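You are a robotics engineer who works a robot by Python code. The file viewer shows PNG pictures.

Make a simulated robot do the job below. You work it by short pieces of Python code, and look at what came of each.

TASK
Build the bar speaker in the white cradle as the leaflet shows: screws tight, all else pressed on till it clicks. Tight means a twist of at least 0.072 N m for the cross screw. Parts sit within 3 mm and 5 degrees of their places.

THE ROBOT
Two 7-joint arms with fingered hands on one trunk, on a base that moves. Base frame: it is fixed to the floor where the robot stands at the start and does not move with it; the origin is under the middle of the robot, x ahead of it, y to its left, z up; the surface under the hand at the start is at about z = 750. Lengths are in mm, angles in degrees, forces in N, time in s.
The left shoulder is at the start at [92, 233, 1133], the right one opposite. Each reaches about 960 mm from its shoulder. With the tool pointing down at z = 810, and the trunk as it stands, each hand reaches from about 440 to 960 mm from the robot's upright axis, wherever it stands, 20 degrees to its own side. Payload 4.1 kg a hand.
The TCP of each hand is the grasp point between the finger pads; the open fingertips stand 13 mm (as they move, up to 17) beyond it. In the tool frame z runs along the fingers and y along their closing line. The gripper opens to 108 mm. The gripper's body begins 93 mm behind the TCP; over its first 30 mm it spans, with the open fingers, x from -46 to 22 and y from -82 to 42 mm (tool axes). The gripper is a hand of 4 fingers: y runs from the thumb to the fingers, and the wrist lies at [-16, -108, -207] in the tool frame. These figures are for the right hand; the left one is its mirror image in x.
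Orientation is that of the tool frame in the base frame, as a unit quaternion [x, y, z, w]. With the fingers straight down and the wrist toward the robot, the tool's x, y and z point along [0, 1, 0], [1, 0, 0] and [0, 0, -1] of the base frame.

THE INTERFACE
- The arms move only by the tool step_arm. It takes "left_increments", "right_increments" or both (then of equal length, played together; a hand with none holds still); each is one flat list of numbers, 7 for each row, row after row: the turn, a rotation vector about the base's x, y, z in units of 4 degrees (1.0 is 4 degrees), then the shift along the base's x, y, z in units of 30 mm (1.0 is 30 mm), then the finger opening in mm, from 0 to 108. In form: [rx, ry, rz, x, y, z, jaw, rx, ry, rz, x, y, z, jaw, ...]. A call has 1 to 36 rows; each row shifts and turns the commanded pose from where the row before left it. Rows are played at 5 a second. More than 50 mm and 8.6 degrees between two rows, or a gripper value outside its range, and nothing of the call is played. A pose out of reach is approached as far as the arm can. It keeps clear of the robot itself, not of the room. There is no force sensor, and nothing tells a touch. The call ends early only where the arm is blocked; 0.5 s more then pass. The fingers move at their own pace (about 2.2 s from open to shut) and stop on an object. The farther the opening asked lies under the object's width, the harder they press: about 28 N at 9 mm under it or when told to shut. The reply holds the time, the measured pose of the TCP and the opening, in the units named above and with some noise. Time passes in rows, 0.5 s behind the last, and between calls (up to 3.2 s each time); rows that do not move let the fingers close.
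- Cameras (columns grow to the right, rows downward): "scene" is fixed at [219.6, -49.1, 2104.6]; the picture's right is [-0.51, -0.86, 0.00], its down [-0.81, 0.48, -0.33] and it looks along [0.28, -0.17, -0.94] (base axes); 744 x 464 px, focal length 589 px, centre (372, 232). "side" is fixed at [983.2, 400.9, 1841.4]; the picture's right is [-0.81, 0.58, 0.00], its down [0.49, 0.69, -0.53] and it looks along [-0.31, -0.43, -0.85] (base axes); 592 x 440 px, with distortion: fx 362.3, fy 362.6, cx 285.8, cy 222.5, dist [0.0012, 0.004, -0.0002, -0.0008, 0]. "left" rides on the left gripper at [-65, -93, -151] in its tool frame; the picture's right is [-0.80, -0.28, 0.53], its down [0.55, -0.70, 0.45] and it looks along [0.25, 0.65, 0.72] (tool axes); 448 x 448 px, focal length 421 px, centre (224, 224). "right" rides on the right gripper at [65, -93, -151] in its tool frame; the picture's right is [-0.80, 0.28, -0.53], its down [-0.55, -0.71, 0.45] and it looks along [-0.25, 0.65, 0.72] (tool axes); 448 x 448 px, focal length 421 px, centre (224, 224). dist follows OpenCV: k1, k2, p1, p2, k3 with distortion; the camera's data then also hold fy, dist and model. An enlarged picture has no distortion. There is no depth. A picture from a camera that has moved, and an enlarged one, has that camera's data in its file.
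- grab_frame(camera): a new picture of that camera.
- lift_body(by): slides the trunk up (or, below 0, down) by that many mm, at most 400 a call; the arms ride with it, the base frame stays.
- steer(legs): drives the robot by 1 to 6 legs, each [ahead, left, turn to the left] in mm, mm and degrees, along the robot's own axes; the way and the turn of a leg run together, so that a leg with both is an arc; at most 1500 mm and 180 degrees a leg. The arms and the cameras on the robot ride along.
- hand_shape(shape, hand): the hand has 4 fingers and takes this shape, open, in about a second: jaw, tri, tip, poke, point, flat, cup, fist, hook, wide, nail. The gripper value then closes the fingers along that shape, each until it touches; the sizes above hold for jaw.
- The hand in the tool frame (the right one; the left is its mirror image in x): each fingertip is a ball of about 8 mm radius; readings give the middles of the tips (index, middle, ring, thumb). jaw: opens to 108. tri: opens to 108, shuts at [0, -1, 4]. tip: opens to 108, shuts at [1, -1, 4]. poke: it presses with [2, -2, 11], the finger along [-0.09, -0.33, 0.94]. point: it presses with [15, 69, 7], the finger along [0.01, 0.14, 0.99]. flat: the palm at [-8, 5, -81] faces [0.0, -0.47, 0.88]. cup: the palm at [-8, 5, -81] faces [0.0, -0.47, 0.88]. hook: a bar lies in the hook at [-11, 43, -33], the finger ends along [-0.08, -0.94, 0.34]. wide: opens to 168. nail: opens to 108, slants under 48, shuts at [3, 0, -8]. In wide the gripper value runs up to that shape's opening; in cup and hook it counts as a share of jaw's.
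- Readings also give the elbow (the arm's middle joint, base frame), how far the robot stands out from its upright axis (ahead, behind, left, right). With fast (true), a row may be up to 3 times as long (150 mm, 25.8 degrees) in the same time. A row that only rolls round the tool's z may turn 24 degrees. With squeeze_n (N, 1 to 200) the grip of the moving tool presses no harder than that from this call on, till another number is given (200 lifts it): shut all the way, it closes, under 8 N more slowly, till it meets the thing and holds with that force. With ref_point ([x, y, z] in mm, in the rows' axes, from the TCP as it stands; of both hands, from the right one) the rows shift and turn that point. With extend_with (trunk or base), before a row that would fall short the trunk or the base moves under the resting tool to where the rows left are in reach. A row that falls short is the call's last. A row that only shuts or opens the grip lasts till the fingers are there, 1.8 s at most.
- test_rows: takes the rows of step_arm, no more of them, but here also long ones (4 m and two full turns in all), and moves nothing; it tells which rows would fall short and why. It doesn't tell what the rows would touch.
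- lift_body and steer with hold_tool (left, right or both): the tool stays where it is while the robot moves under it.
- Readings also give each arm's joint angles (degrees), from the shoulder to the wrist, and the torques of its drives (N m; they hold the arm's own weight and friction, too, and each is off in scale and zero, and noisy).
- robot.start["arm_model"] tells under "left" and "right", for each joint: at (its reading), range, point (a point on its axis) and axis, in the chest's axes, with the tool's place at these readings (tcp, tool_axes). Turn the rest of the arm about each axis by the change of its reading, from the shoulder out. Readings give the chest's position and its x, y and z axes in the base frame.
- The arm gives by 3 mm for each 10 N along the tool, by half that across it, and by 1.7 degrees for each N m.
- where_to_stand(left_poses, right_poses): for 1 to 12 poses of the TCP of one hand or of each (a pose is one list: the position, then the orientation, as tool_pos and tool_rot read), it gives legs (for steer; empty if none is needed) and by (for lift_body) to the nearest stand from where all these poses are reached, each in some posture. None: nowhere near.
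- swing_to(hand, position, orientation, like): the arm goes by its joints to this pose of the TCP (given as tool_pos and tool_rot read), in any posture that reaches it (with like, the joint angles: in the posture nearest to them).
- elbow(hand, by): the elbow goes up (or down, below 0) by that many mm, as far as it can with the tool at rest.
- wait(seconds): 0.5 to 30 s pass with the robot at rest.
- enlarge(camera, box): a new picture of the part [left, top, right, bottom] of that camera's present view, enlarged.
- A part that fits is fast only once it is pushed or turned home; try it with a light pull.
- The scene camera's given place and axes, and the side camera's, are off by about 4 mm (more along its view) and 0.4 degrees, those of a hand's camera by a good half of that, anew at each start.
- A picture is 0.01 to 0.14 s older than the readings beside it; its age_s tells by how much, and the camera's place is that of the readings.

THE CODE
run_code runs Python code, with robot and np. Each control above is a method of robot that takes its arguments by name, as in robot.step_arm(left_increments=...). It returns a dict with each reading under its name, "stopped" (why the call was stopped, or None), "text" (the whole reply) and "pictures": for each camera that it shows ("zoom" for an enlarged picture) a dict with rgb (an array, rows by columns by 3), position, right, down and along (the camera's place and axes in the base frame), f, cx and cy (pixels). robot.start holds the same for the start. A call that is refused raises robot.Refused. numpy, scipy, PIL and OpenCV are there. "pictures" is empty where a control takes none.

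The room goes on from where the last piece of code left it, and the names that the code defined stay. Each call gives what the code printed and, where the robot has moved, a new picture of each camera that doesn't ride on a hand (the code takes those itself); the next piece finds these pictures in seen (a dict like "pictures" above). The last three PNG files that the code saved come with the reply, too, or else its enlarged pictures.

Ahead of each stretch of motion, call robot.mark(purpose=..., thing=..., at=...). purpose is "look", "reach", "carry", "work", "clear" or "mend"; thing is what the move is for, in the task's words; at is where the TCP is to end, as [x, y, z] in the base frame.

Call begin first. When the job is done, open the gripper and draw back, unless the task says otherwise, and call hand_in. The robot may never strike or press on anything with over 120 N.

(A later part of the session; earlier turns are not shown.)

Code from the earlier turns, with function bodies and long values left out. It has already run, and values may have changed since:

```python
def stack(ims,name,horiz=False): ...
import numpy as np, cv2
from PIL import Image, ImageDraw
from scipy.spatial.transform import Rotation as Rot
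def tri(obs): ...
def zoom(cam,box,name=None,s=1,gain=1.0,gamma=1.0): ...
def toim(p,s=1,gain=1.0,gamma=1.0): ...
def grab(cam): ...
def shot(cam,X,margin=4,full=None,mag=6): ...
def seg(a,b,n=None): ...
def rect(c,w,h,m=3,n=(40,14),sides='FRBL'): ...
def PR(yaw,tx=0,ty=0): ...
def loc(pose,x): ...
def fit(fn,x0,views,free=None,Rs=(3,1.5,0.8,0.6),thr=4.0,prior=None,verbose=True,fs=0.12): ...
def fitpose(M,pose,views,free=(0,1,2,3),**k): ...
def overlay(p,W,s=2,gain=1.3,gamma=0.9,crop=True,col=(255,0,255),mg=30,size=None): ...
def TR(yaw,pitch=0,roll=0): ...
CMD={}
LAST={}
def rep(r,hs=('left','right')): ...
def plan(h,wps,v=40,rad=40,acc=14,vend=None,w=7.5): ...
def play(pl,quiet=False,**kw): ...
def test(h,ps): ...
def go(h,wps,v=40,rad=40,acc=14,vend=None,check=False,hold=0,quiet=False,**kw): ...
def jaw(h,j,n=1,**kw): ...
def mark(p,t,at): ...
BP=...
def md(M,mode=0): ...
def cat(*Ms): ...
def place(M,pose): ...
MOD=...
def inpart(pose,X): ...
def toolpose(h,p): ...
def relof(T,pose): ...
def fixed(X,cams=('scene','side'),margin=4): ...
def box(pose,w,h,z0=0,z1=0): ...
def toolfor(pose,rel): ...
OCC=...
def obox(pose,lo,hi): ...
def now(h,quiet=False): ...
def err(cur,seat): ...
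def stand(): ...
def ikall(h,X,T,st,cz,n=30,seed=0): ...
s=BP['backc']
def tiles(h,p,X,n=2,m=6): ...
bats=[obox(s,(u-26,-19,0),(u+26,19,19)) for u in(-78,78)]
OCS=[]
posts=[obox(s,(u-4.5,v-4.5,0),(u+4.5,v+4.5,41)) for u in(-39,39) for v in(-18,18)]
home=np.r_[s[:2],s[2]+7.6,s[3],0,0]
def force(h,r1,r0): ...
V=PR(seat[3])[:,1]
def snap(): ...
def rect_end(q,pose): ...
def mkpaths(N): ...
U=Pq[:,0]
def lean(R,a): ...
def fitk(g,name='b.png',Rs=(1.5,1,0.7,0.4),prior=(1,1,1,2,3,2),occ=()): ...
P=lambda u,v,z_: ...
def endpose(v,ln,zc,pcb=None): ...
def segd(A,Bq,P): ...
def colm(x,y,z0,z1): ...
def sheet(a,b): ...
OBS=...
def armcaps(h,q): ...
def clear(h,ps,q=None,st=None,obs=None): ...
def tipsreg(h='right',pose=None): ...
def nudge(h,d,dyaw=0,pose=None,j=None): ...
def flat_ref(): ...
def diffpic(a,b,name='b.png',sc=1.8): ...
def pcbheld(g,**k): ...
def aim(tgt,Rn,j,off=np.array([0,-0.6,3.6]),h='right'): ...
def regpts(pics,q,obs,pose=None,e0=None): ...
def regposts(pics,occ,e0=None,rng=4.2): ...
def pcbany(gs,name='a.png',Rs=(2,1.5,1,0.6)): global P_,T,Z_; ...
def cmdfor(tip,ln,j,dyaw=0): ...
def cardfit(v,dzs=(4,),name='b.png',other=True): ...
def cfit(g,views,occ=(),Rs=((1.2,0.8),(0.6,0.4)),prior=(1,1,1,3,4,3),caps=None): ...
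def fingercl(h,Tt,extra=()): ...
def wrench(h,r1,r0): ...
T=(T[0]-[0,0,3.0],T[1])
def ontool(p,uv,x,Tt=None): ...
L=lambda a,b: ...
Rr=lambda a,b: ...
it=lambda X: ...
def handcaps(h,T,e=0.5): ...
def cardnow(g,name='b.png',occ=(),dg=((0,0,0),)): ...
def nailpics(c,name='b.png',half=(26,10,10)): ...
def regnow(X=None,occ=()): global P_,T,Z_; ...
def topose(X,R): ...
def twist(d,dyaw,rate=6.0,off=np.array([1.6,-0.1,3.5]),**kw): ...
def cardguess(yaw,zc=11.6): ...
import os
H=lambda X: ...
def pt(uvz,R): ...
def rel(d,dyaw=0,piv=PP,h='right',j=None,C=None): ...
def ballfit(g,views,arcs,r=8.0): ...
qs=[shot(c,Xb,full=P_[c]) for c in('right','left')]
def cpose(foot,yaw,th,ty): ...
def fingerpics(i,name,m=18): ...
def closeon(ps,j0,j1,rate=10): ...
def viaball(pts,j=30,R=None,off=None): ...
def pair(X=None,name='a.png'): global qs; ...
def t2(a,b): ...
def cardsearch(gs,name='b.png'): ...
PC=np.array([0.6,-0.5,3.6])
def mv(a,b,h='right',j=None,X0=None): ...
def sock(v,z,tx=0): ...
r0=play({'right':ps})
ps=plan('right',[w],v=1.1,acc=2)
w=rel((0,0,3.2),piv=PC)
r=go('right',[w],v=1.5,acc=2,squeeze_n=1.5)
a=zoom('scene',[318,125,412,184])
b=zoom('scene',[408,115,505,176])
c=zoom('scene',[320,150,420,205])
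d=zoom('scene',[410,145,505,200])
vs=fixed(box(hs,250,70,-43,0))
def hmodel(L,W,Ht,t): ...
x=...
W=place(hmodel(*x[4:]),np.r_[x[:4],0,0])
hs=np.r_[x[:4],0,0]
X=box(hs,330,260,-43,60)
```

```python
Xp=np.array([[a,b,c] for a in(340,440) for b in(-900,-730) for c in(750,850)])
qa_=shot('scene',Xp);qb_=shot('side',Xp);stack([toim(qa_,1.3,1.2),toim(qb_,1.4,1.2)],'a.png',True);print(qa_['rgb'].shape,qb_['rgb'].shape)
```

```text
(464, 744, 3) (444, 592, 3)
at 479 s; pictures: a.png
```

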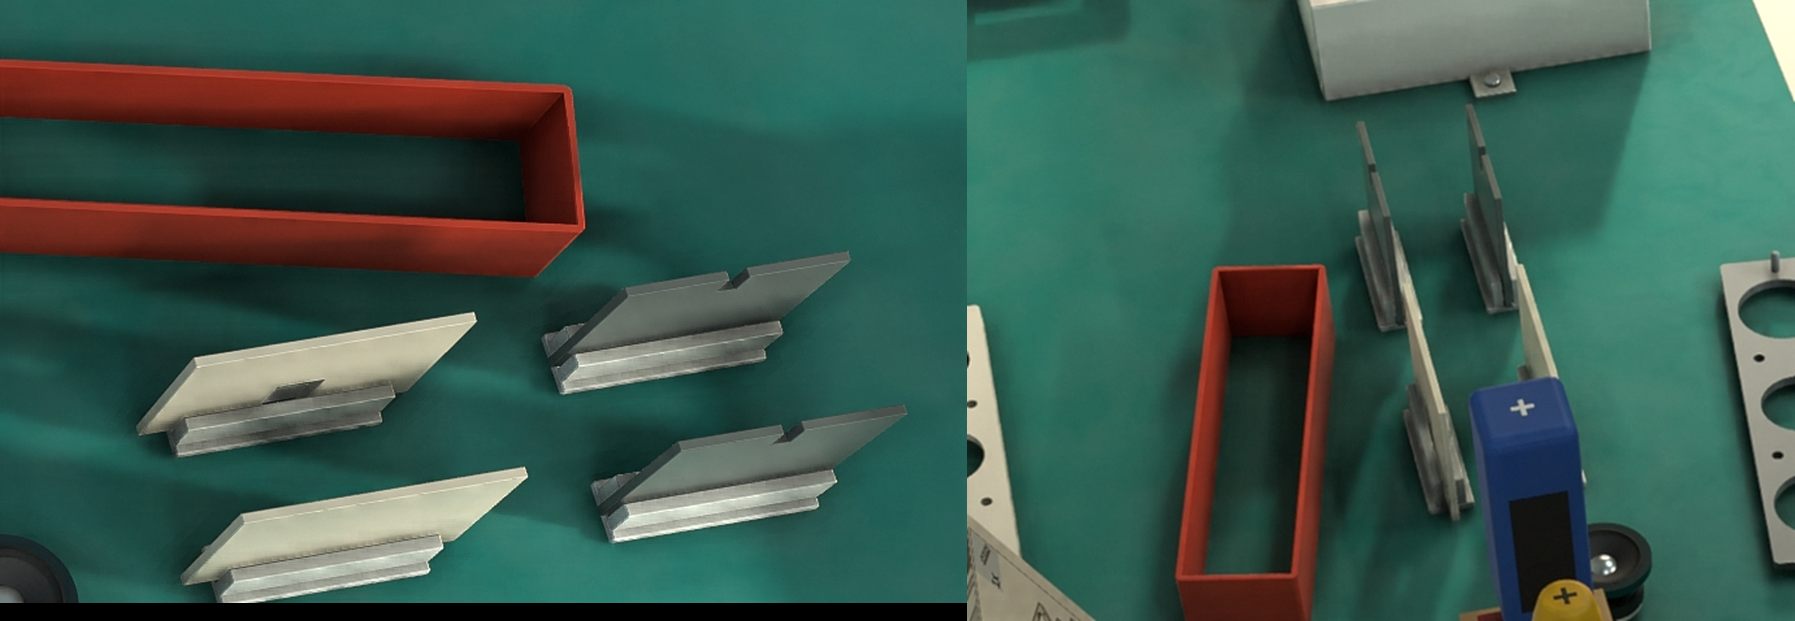

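```python
PL={}
for n,a,b in[('c1L',(196,361),(1443,413)),('c1R',(475,316),(1408,282)),('g1L',(628,291),(1386,220)),('g1R',(849,256),(1361,123)),('c2R',(526,471),(1521,265))]:
    g,e=tri([(qa_,np.array(a)/1.3),(qb_,(np.array(b)-(967,0))/1.4)]);PL[n]=g;print(n,g,e[0].round(1),'in housing',inpart(hs,g))
print(stand())
st,cz=stand()
def reach(name,X,R,st,cz,h='right'):
    o=ikall(h,X,R,st,cz,n=12);print(name,[(r[0].round().astype(int).tolist(),round(r[2]),r[3].round().astype(int).tolist()) for r in o[:2]])
for stt,czz in[(st,cz),((-72,-186,-10),1112),((-72,-186,-10),1150)]:
    print(stt,czz)
    reach('housing',hs[:3]+(0,0,-12),TR(-34),stt,czz);reach('clamp',np.array(BP['clamp'][:3]),TR(-21.5),stt,czz);reach('baffle',np.array(BP['baffle'][:3]),TR(-28),stt,czz);reach('cradle',loc(s,(0,0,35)),TR(-21.4),stt,czz)
```

```text
c1L [ 420.87 -702.77  823.8 ] 0.2 in housing [ -37.67 -101.94   31.29]
c1R [ 382.8  -797.82  825.18] 0.3 in housing [ 62.38 -80.11  32.67]
g1L [ 362.6  -853.99  820.01] 0.4 in housing [120.2  -65.31  27.5 ]
g1R [ 331.89 -929.46  822.4 ] 0.2 in housing [199.9  -48.38  29.89]
c2R [ 327.16 -776.62  823.91] 0.3 in housing [  76.05 -138.06   31.4 ]
((-92.3, -145.6, -11.8), 1192.4)
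(-92.3, -145.6, -11.8) 1192.4
housing [([54, 70, -87, 85, 39, -38, 84], 59, [83, -748, 1146]), ([64, 69, -93, 65, -110, 30, -127], 45, [114, -738, 1179])]
clamp []
baffle [([26, 92, -86, 126, -8, -48, 117], 18, [-83, -777, 1190]), ([-11, 77, -15, 120, -148, 53, -118], 16, [-161, -753, 1096])]
cradle [([94, -1, -102, 62, -117, 68, -75], 22, [326, -316, 1191]), ([38, -20, -26, 78, 155, 93, -134], 3, [177, -273, 920])]
(-72, -186, -10) 1112
housing [([73, 80, -96, 84, -115, 39, -116], 49, [109, -790, 1166]), ([55, 80, -69, 84, -119, 47, -123], 45, [84, -800, 1117])]
clamp [([65, 57, -83, 48, 86, -33, 23], 46, [212, -729, 1067]), ([57, 54, -60, 47, 71, -42, 19], 45, [204, -726, 1030])]
baffle [([-22, 82, 2, 134, -142, 62, -113], 10, [-149, -799, 1065]), ([-6, 97, -21, 136, -146, 56, -95], 8, [-93, -812, 1147])]
cradle [([103, 0, -99, 68, -109, 73, -73], 23, [348, -334, 1173]), ([45, -21, -27, 83, 156, 105, -132], 2, [225, -291, 868])]
(-72, -186, -10) 1150
housing [([70, 77, -96, 82, -119, 36, -113], 45, [120, -787, 1184]), ([55, 79, -87, 100, 36, -45, 90], 44, [85, -800, 1140])]
clamp [([62, 53, -80, 41, 87, -32, 17], 39, [224, -712, 1076]), ([57, 50, -62, 40, 75, -38, 15], 38, [218, -709, 1052])]
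baffle [([-20, 77, -3, 132, -147, 61, -115], 12, [-154, -791, 1067]), ([77, -9, 123, 134, -24, -93, -98], 10, [334, -379, 1034])]
cradle [([100, -2, -100, 65, -113, 72, -72], 21, [349, -329, 1182]), ([42, -21, -28, 81, 156, 101, -130], 2, [214, -295, 893])]
at 479 s; pictures: none, as the robot has not moved
```

```python
w=rel((0,0.8,45),piv=PC,j=4);mark('clear','red card',w[0])
ps=plan('right',[rel((0,0.8,12),piv=PC,j=4),w],v=14,rad=3,acc=4);ps=[(p[0],p[1],4) for p in ps];r=play({'right':ps},quiet=True,squeeze_n=200)
r=robot.hand_shape(shape='jaw',hand='right');CMD['right']=(*CMD['right'][:2],108);rep(r,('right',))
regnow();pair()
k2=cardsearch([sock(-12,0.3)],'b.png');k1=cardsearch([sock(12,0.3)],'b.png')
def B(u,v,z): return u*U+v*V+np.array([0,0,z])
print(U,V,[(n,round(np.dot(U[:2],p)),round(np.dot(V[:2],p))) for n,p in[('cradle',s[:2]),('blue',(474,-528)),('yellow',(506,-446)),('housing',hs[:2]),('baffle',BP['baffle'][:2])]])
```

```text
right t 481.8 pos [539.6 -79.7 854.8] ypr [-23.2   -4.2    0.12] err [1.   0.69 0.51] w 102.8
   tips [[8.0, 55.2, 6.7], [-10.5, 56.0, 4.0], [-28.2, 54.8, 0.9], [-6.6, -59.9, 2.2]] q [81.8, 3.6, -92.2, 85.8, 40.9, -89.7, 117.8] chest 1191.9
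reg [-0.01 -0.13 -0.04 -1.92 -0.45  0.37] 74 / 74
reg [ 0.08 -0.04 -0.03 -1.27 -0.46 -1.13] 142 / 149
241 [  0.21 -12.16   0.88   0.41  -0.41  -0.92]
corners [[-11.8, -12.2, 0.7], [12.2, -12.1, 1.1], [11.8, -11.9, 27.3], [-12.2, -12.1, 26.9]] tips in card [[-3.8, 79.8, 74.0], [6.3, -35.7, 68.7]]
184 [-1.56 10.86  0.6   1.58 -3.09  3.99]
corners [[-13.5, 10.6, 1.4], [10.4, 11.2, -0.2], [12.2, 12.6, 25.9], [-11.7, 12.0, 27.5]] tips in card [[-7.4, 53.4, 76.3], [0.9, -62.0, 66.3]]
[-0.36 -0.93 -0.  ] [ 0.93 -0.36  0.  ] [('cradle', -121, 518), ('blue', 319, 634), ('yellow', 231, 634), ('housing', 560, 739), ('baffle', 539, 453)]
at 482 s; pictures: scene, side, a.png, b.png
```

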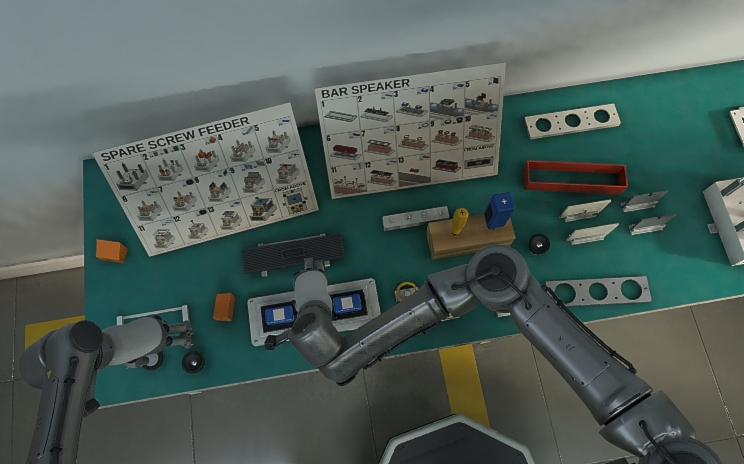

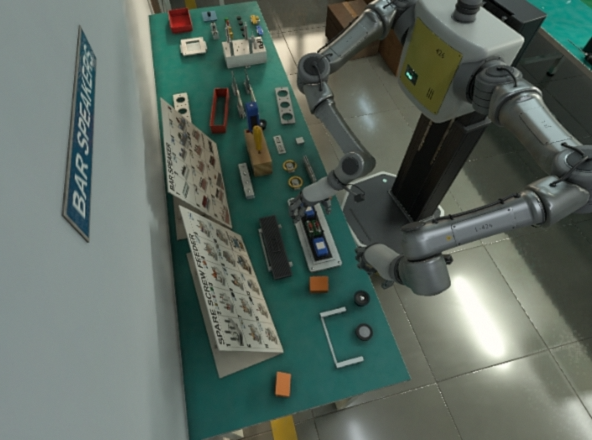

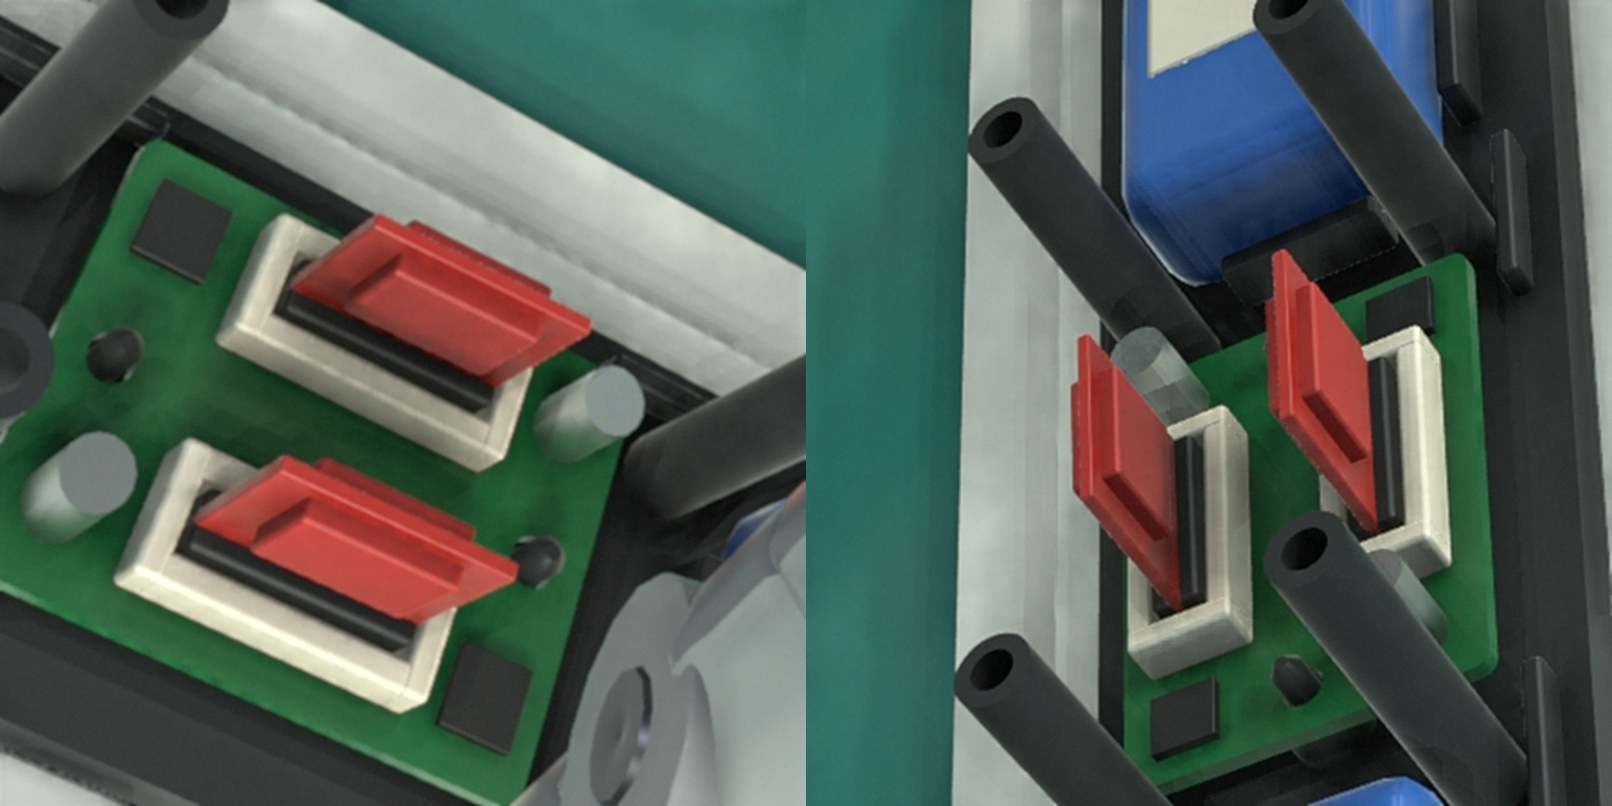

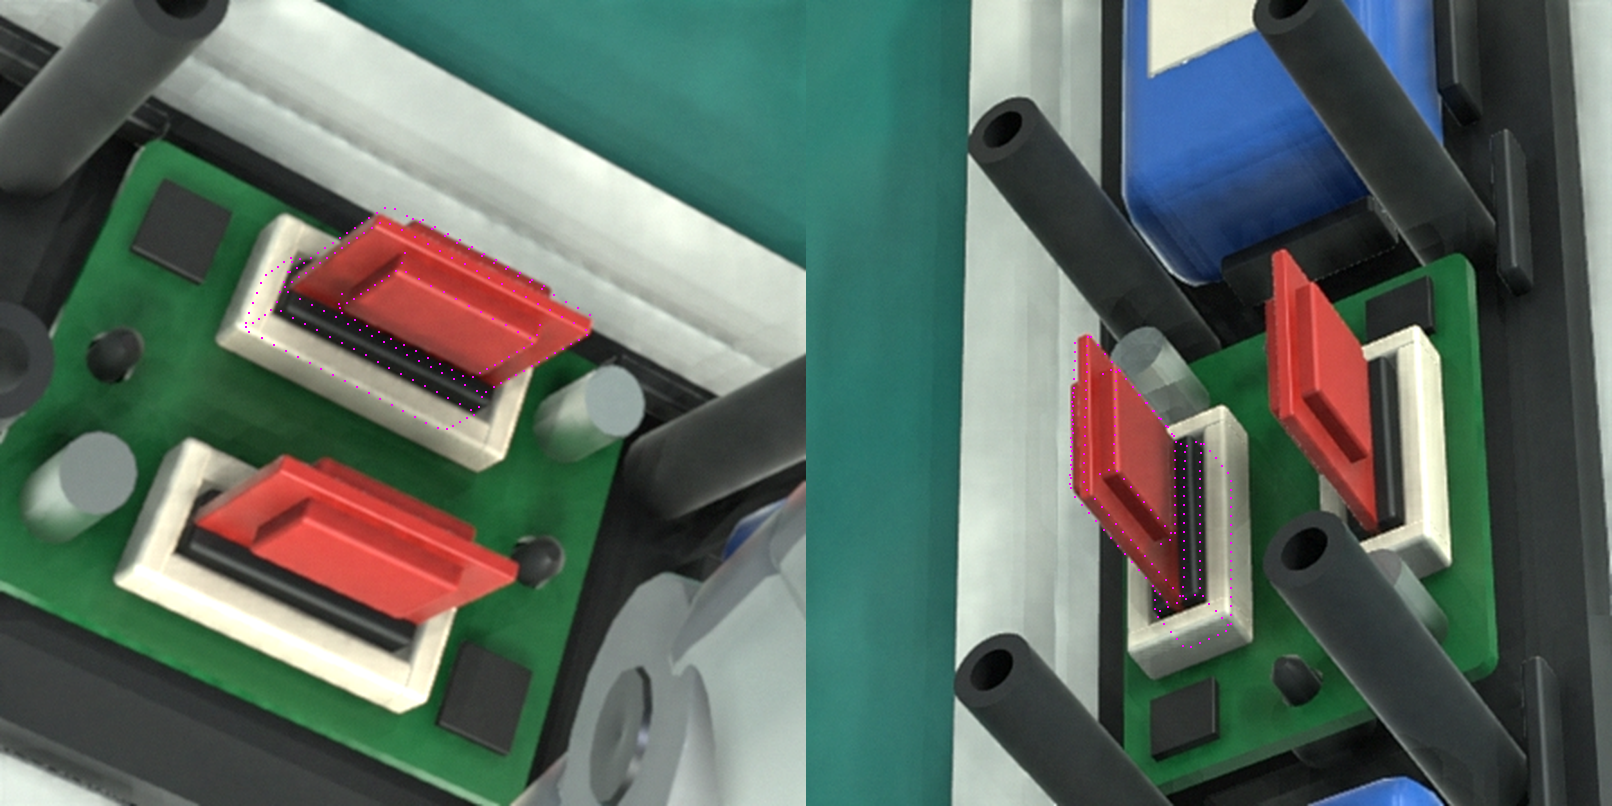

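```python
print('c1',t2((375,215),(1083,497)),t2((591,319),(1086,337)),'c2',t2((282,456),(1284,418)),t2((517,566),(1281,251)))
Rh=TR(hs[3],0);Xg=hs[:3]+Rh@np.array([6,0,0])+np.array([0,0,-10]);Xh=Xg+np.array([0,0,48])
wps=[(B(60,510,895),TR(-24),100),(B(400,500,900),TR(-30),92),(B(548,700,895),Rh,88),(Xh,Rh,86)]
ps=plan('right',wps,v=45,rad=[100,140,30],acc=14);print(len(ps),test('right',ps)[:200]);clear('right',ps)
```

```text
c1 (array([-12.57,  11.61,  27.16]), np.float64(0.027847846137896582)) (array([11.42, 12.34, 26.49]), np.float64(0.4510969000574104)) c2 (array([-12.26, -11.94,  26.62]), np.float64(0.1404794792679917)) (array([ 11.56, -11.83,  26.72]), np.float64(0.3745530098662531))
21 every row is in reach
right fingertips at the last pose, as now bent (base frame): [[538.0, -810.0, 826.0], [530.0, -826.0, 828.0], [518.0, -840.0, 831.0], [435.0, -758.0, 829.0]]
clear {'yellow': (69, 5, 8), 'blue': (57, 5, 11), 'leaf1': (213, 5, 0), 'leaf2': (147, 5, 20)} q [ 34.  63. -44.  89.  39. -59.  60.] err 0.0 margin 55 elbow [  48. -738. 1065.]
at 482 s; pictures: scene, side
```

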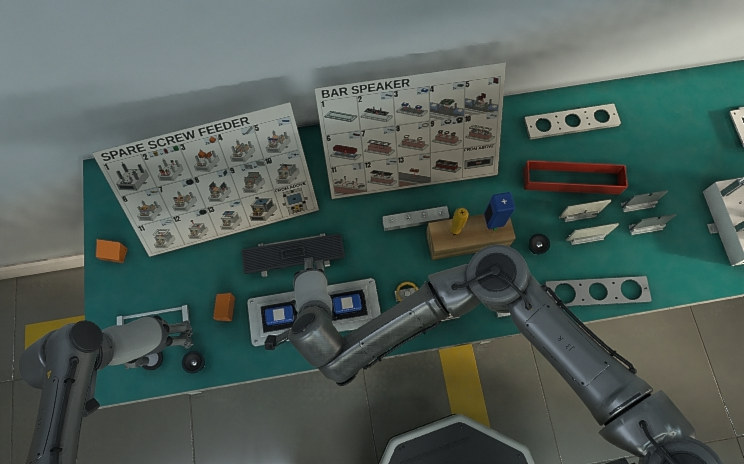

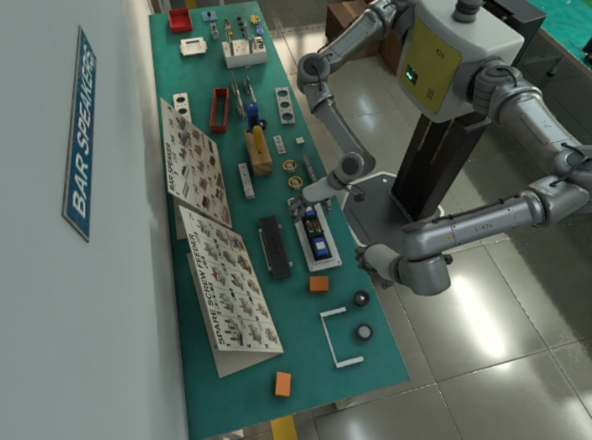

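```python
wps=[(B(60,500,895),TR(-24),100),(B(420,490,900),TR(-30),92),(B(552,705,895),Rh,88),(Xh,Rh,86)]
ps=plan('right',wps,v=45,rad=[100,130,30],acc=14);assert test('right',ps).startswith('every');mark('reach','red housing',Xg);r0=play({'right':ps})
pr=now('right',True);T=toolpose('right',pr);zr=tiles('right',pr,box(hs,250,70,-43,0),3)
MH=hmodel(240.3,60.2,42,3.1);OCS[:]=handcaps('right',T,1)
xh=fitpose(MH,hs,[zr],(0,1,2,3),Rs=(3,1.5,0.8,0.6));print(err(xh,hs));OCS[:]=[]
print('tips in housing',inpart(xh,np.array(LAST['right_fingertips'])@T[1].T+T[0]).round(1).tolist())
overlay(pr,place(MH,xh),s=2,crop=False).save('a.png')
```

```text
right t 487.6 pos [ 489.1 -785.5  830.4] ypr [-33.69  -0.06   0.36] err [ 1.62  0.68 -0.11] w 85.7
   tips [[8.2, 50.3, 4.4], [-10.4, 51.7, 4.6], [-27.8, 51.7, 0.0], [-6.5, -50.4, 2.4]] q [32.8, 62.5, -40.8, 89.7, 38.0, -60.1, 58.6] chest 1192.7
[ 486.12 -790.59  793.41  -34.08    0.      0.  ] inliers [(102, 342, 0.08)]
[-1.59  1.35  0.9   0.06  0.    0.  ]
tips in housing [[-14.1, 50.6, 33.4], [4.5, 52.1, 33.1], [21.9, 52.2, 37.6], [1.2, -50.0, 35.1]]
at 488 s; pictures: scene, side, a.png
```

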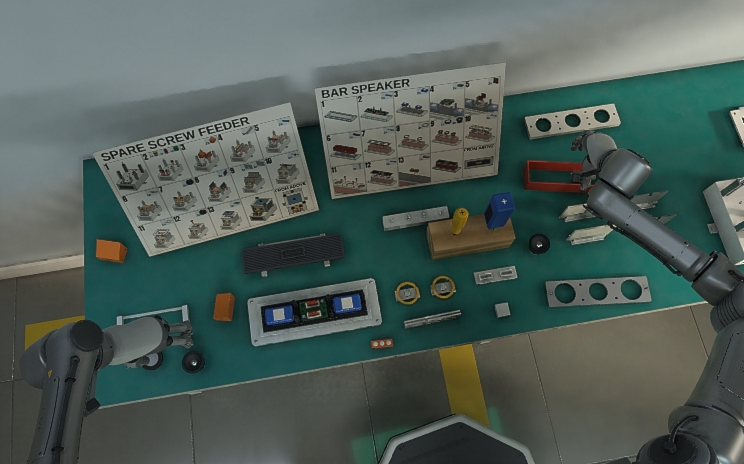

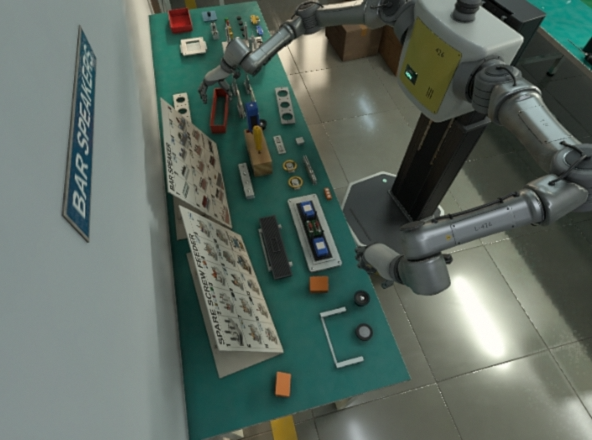

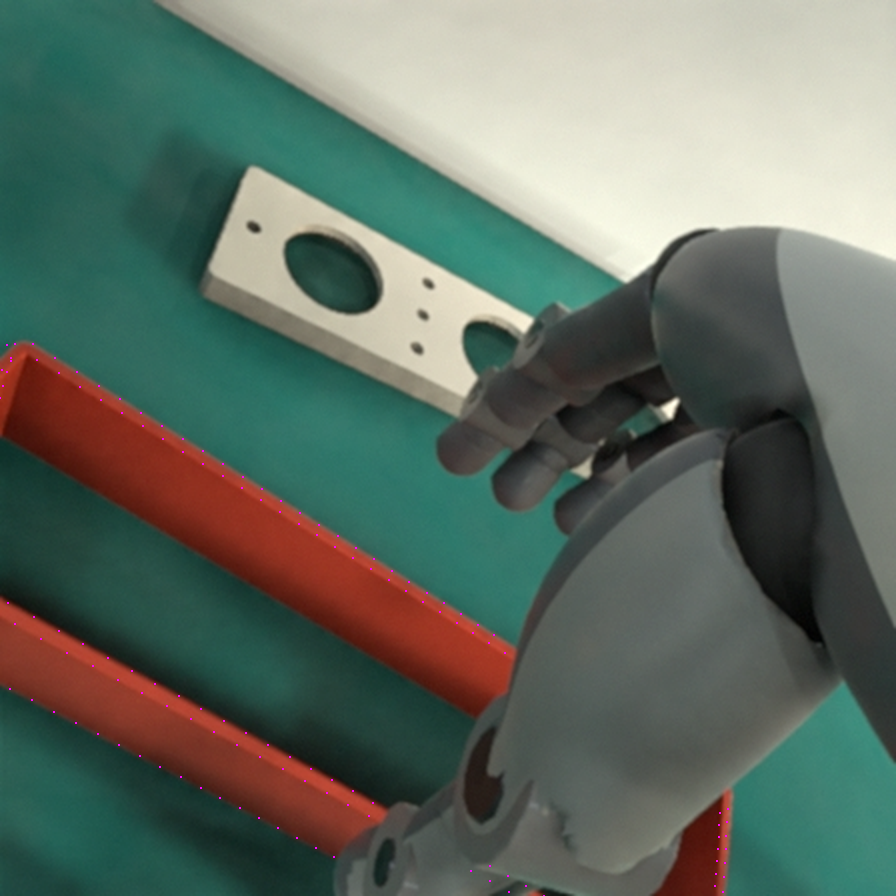

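```python
OCC[:]=bats+posts+[obox(home,(-31,-25,-3),(31,25,10)),obox(home,(-12,-15,0),(12,15,28))];OCS[:]=[]
vs=fixed(box(s,300,110,-20,45))
xs=fitpose(MOD['posts2'],s,vs,(0,1,2,3),Rs=(1.5,1,0.7));print('plate',err(xs,s))
OCC[:]=[obox(s,(-120,-30,-8),(120,30,0))]+bats
xc=fitpose(MOD['cradle'],BP['cradle'],vs,(0,1,2,3),Rs=(1.5,1,0.7));print('cradle',err(xc,np.array(BP['cradle'])));OCC[:]=[]
Xr=np.array([[a,b,c] for a in(385,485) for b in(-395,-250) for c in(750,770)])
Xs=np.array([[a,b,c] for a in(355,425) for b in(-645,-580) for c in(750,780)])
Xl=np.array([[a,b,c] for a in(525,650) for b in(180,325) for c in(750,780)])
FX={n:[shot(c,X) for c in('scene','side')] for n,X in[('rings',Xr),('spR',Xs),('spL',Xl)]}
for (n,v),f in zip(FX.items(),'abc'):stack([toim(q,1.25,1.4,0.8) for q in v],f+'.png',True)
```

```text
[527.56 -75.27 770.29 -21.38   0.     0.  ] inliers [(195, 276, 0.09), (113, 276, 0.2)]
plate [-1.02  1.15 -0.18  0.01  0.    0.  ]
[526.72 -75.56 766.57 -21.4    0.     0.  ] inliers [(234, 432, 0.08), (234, 432, 0.12)]
cradle [-0.   -0.1   0.2  -0.02  0.    0.  ]
at 488 s; pictures: a.png, b.png, c.png
```

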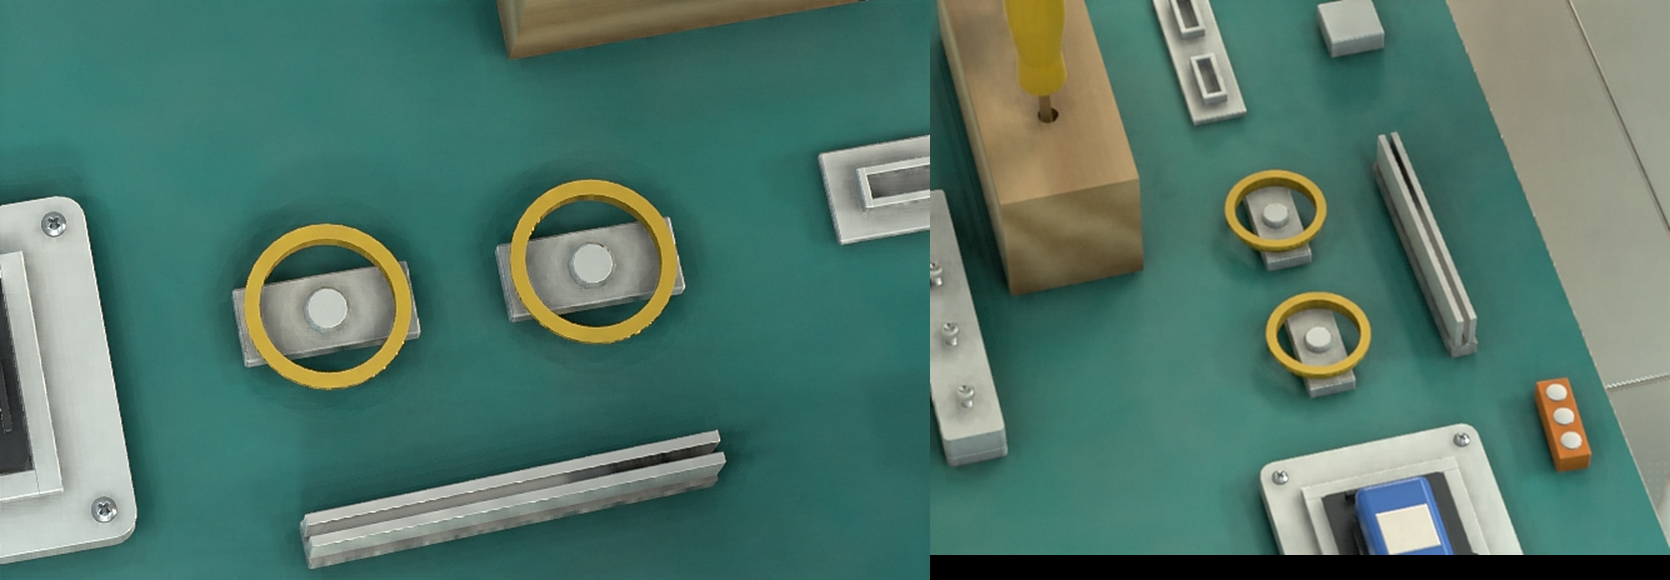

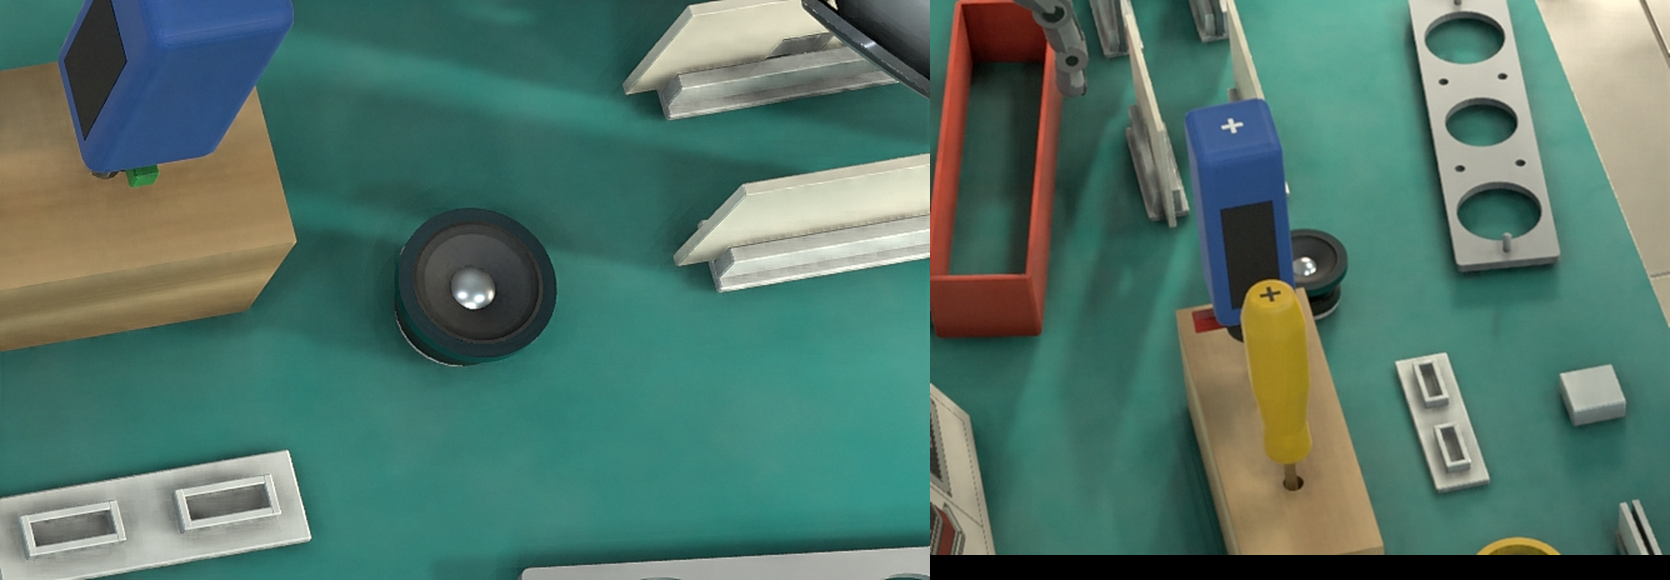

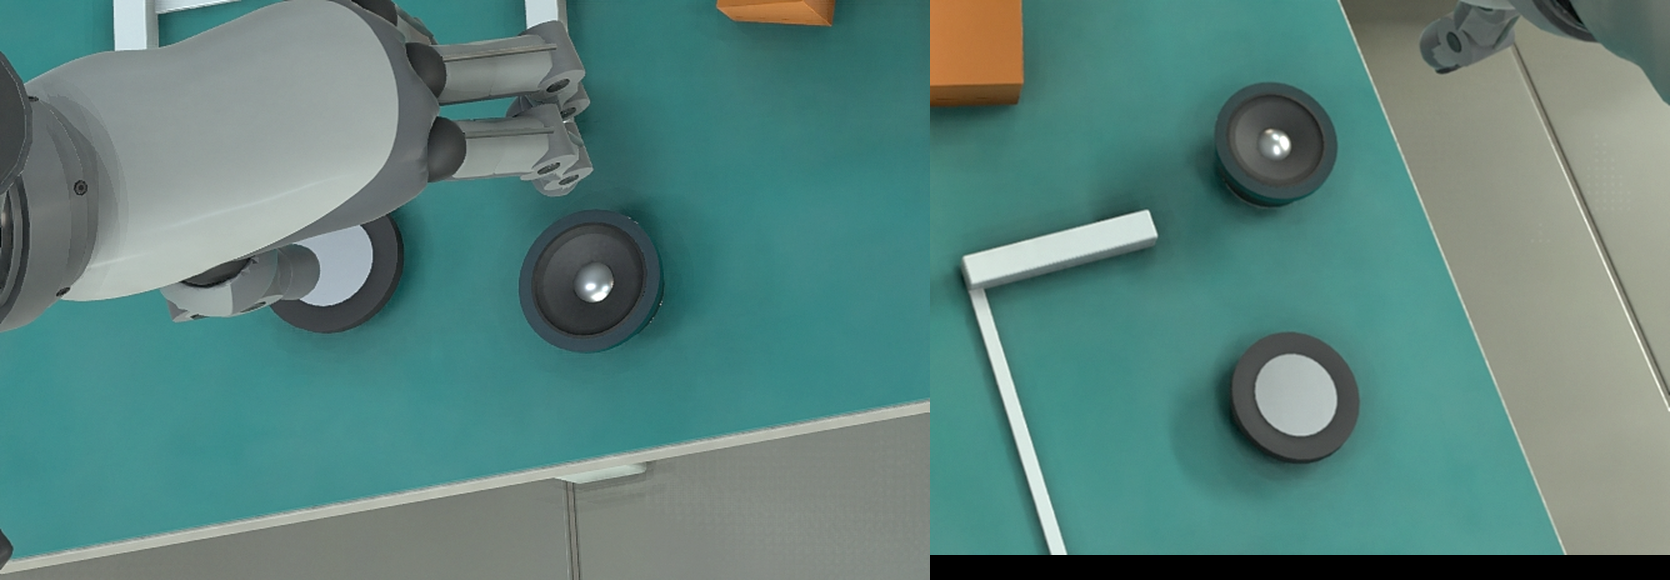

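```python
s=xs.copy();s[2]=770.47;s[3]=-21.38
w=rel((0,0,-47.5),j=80);w=(w[0]+PR(hs[3])@np.array([-1,-0.6,0]),w[1],78);mark('reach','red housing',w[0])
r=go('right',[w],v=14,acc=6,quiet=True);r=jaw('right',0,1,squeeze_n=20)
pr=now('right',True);T=toolpose('right',pr);zr=tiles('right',pr,box(hs,250,70,-43,0),3);OCS[:]=handcaps('right',T,1)
xh=fitpose(MH,xh,[zr],(0,1,2,3),Rs=(3,1.5,0.8,0.6));print(err(xh,hs));OCS[:]=[]
print('tips in housing',inpart(xh,np.array(LAST['right_fingertips'])@T[1].T+T[0]).round(1).tolist())
overlay(pr,place(MH,xh),s=2,crop=False).save('a.png')
```

```text
right t 490.6 pos [ 488.4 -784.4  783.7] ypr [-33.69  -0.11   0.2 ] err [0.86 0.61 0.69] w 52.5
   tips [[10.3, 33.9, 4.1], [-10.4, 34.3, 3.9], [-26.9, 34.8, 0.1], [-3.9, -36.9, 4.0]] q [30.8, 58.8, -41.8, 85.2, 34.2, -56.1, 58.9] chest 1192.7
[ 486.88 -790.11  793.42  -34.47    0.      0.  ] inliers [(51, 342, 0.02)]
[-2.41  1.71  0.91 -0.34  0.    0.  ]
tips in housing [[-17.5, 31.1, -14.0], [3.2, 31.7, -13.9], [19.7, 32.4, -10.2], [-2.6, -39.5, -13.9]]
at 491 s; pictures: scene, side, a.png
```

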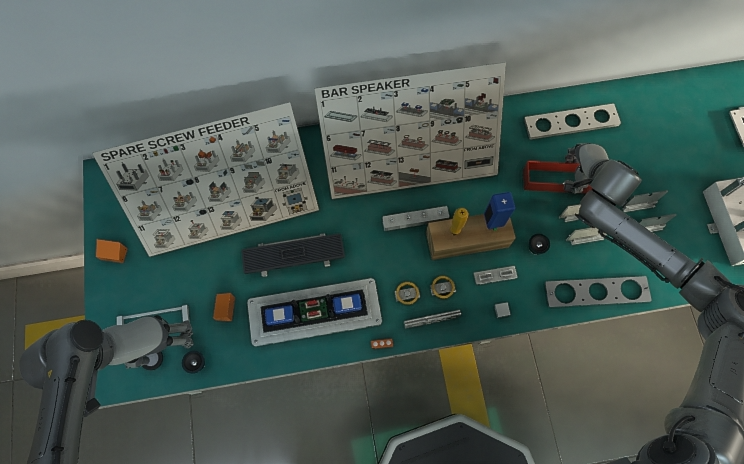

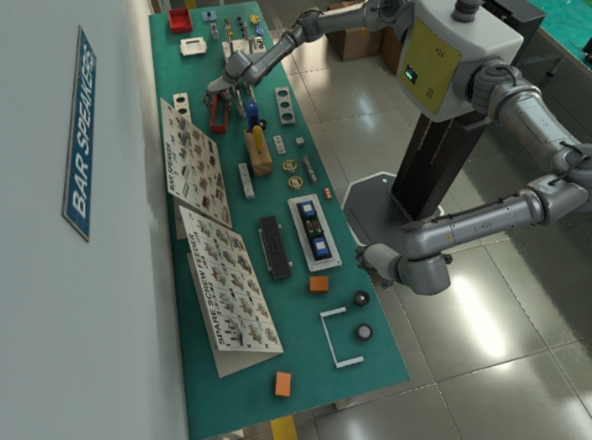

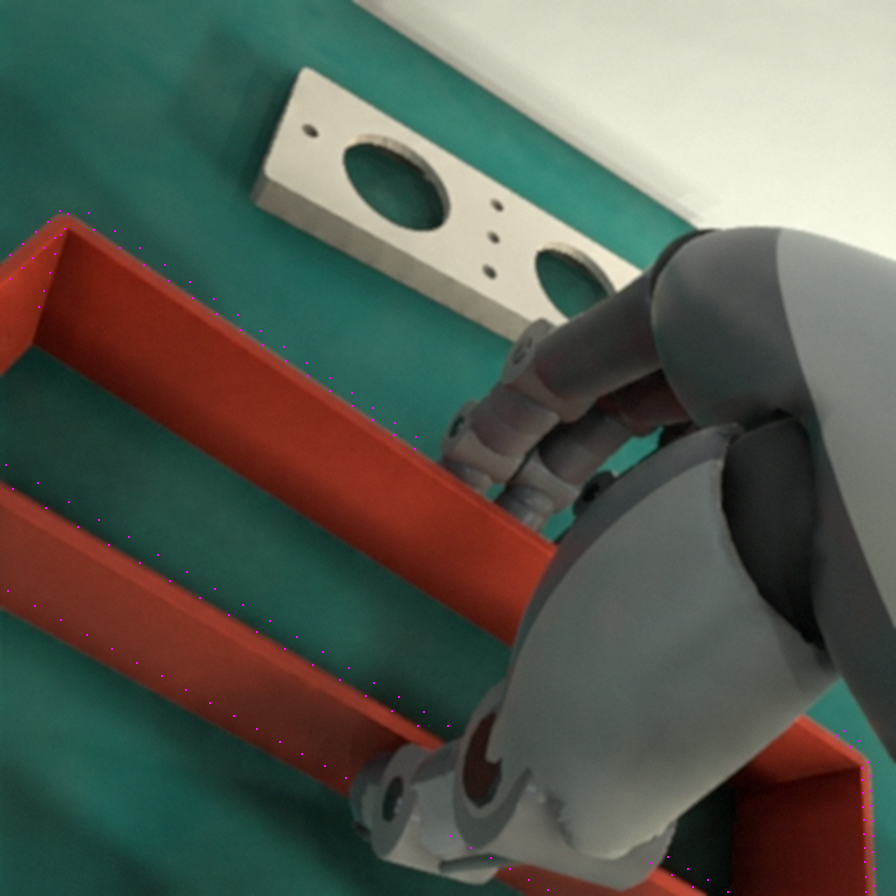

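```python
OCS[:]=handcaps('right',T,1);g=xh.copy();g[:3]+=PR(hs[3])@np.array([0,-3,0])
xh=fitpose(MH,g,[zr],(0,1,2,3,4,5),Rs=(2.5,1.5,0.8,0.6),prior=(3,3,1,2,2,1));print(err(xh,hs));OCS[:]=[]
relh=relof(T,xh);print(relh[0],np.degrees(Rot.from_matrix(TR(0).T@PR(0)@relh[1].T).as_rotvec()))
def partclear(ps,rel,L,W,z0,z1,extra=()):
    pts=np.array([(a,b,c) for a in np.linspace(-L/2,L/2,13) for b in(-W/2,W/2) for c in(z0,z1)]);o={}
    obs=dict(OBS);obs['plates']=(np.vstack([np.linspace(PL['c1L'],PL['c1R'],10),np.linspace(PL['g1L'],PL['g1R'],10),np.linspace(PL['c2R'],PL['c2R']+PL['c1L']-PL['c1R'],10)]),2)
    for i,p in enumerate(ps):
        Wp=(pts@rel[1].T+rel[0])@p[1].T+p[0]
        for k,(P,r) in obs.items():
            d=np.linalg.norm(Wp[:,None]-P[None],axis=2).min()-r
            if k not in o or d<o[k][0]:o[k]=(round(d),i)
    print('part clear',o)
seat=np.r_[s[:2],s[2]+42,s[3],0,0];hov=seat.copy();hov[2]+=56;Xc,Rc=toolfor(hov,relh)
X0=CMD['right'][0];wps=[(X0+(0,0,115),None,0),(B(560,505,900),TR(-28),0),(B(100,495,900),TR(-22),0),(Xc+(0,0,22),Rc,0),(Xc,Rc,0)]
ps=plan('right',wps,v=40,rad=[40,110,100,15],acc=10);print(len(ps),test('right',ps)[:200]);clear('right',ps);partclear(ps,relh,240,60,-42,0)
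```

```text
[ 483.94 -788.42  793.79  -34.32   -0.36    0.2 ] inliers [(90, 342, 0.07)]
[-2.16 -1.66  1.28 -0.19 -0.36  0.2 ]
[ -7.06  -0.78 -10.33] [-0.36  0.12 -0.41]
29 every row is in reach
right fingertips at the last pose, as now bent (base frame): [[567.0, -72.0, 855.0], [560.0, -90.0, 855.0], [554.0, -106.0, 859.0], [496.0, -59.0, 856.0]]
clear {'yellow': (76, 5, 17), 'blue': (65, 5, 14), 'leaf1': (218, 5, 28), 'leaf2': (143, 5, 0)} q [ 83.   4. -91.  85.  45. -87. 115.] err 0.0 margin 27 elbow [ 325. -366. 1132.]
part clear {'yellow': (81, 14), 'blue': (68, 11), 'leaf1': (208, 28), 'leaf2': (69, 0), 'plates': (31, 1)}
at 491 s; pictures: scene, side
```

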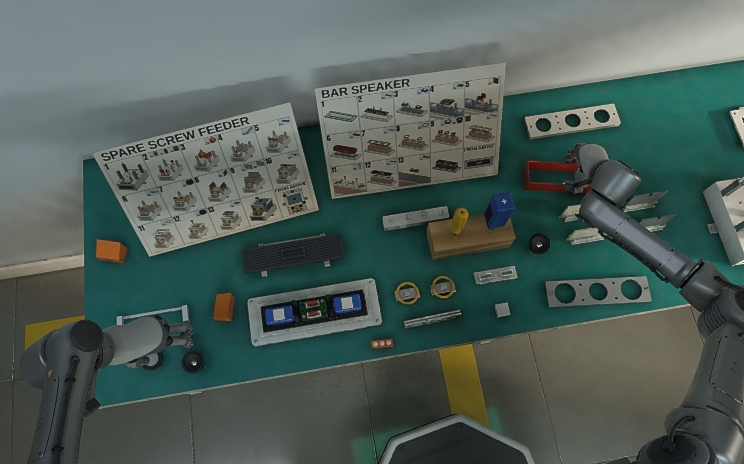

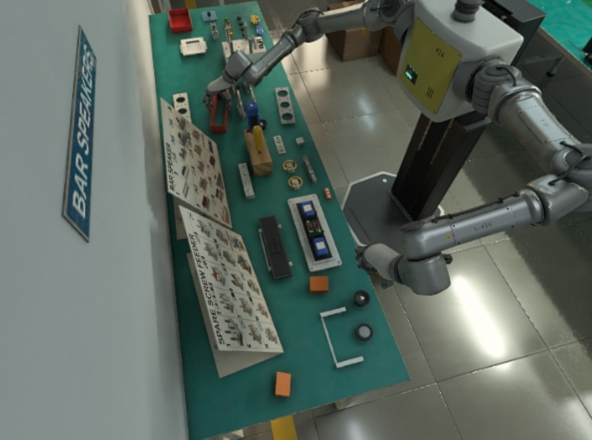

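```python
mark('carry','red housing',Xc);r0=play({'right':ps})
pr=now('right',True);pl=now('left',True);P_={'right':pr,'left':pl};T=toolpose('right',pr)
stack([toim(pr,1.8,1.3,0.85),toim(shot('left',box(s,270,90,-20,100),full=pl),1.8,1.3,0.85)],'a.png',True)
```

```text
right t 497.7 pos [532.3 -68.1 859.5] ypr [-20.62  -0.3    0.63] err [1.41 0.86 1.34] w 50.9
   tips [[7.7, 33.1, 4.2], [-10.4, 34.3, 3.9], [-26.9, 34.8, 0.1], [-3.9, -36.9, 4.0]] q [73.0, 1.7, -81.0, 84.2, 33.8, -94.1, 106.1] chest 1193.1
at 498 s; pictures: scene, side, a.png
```

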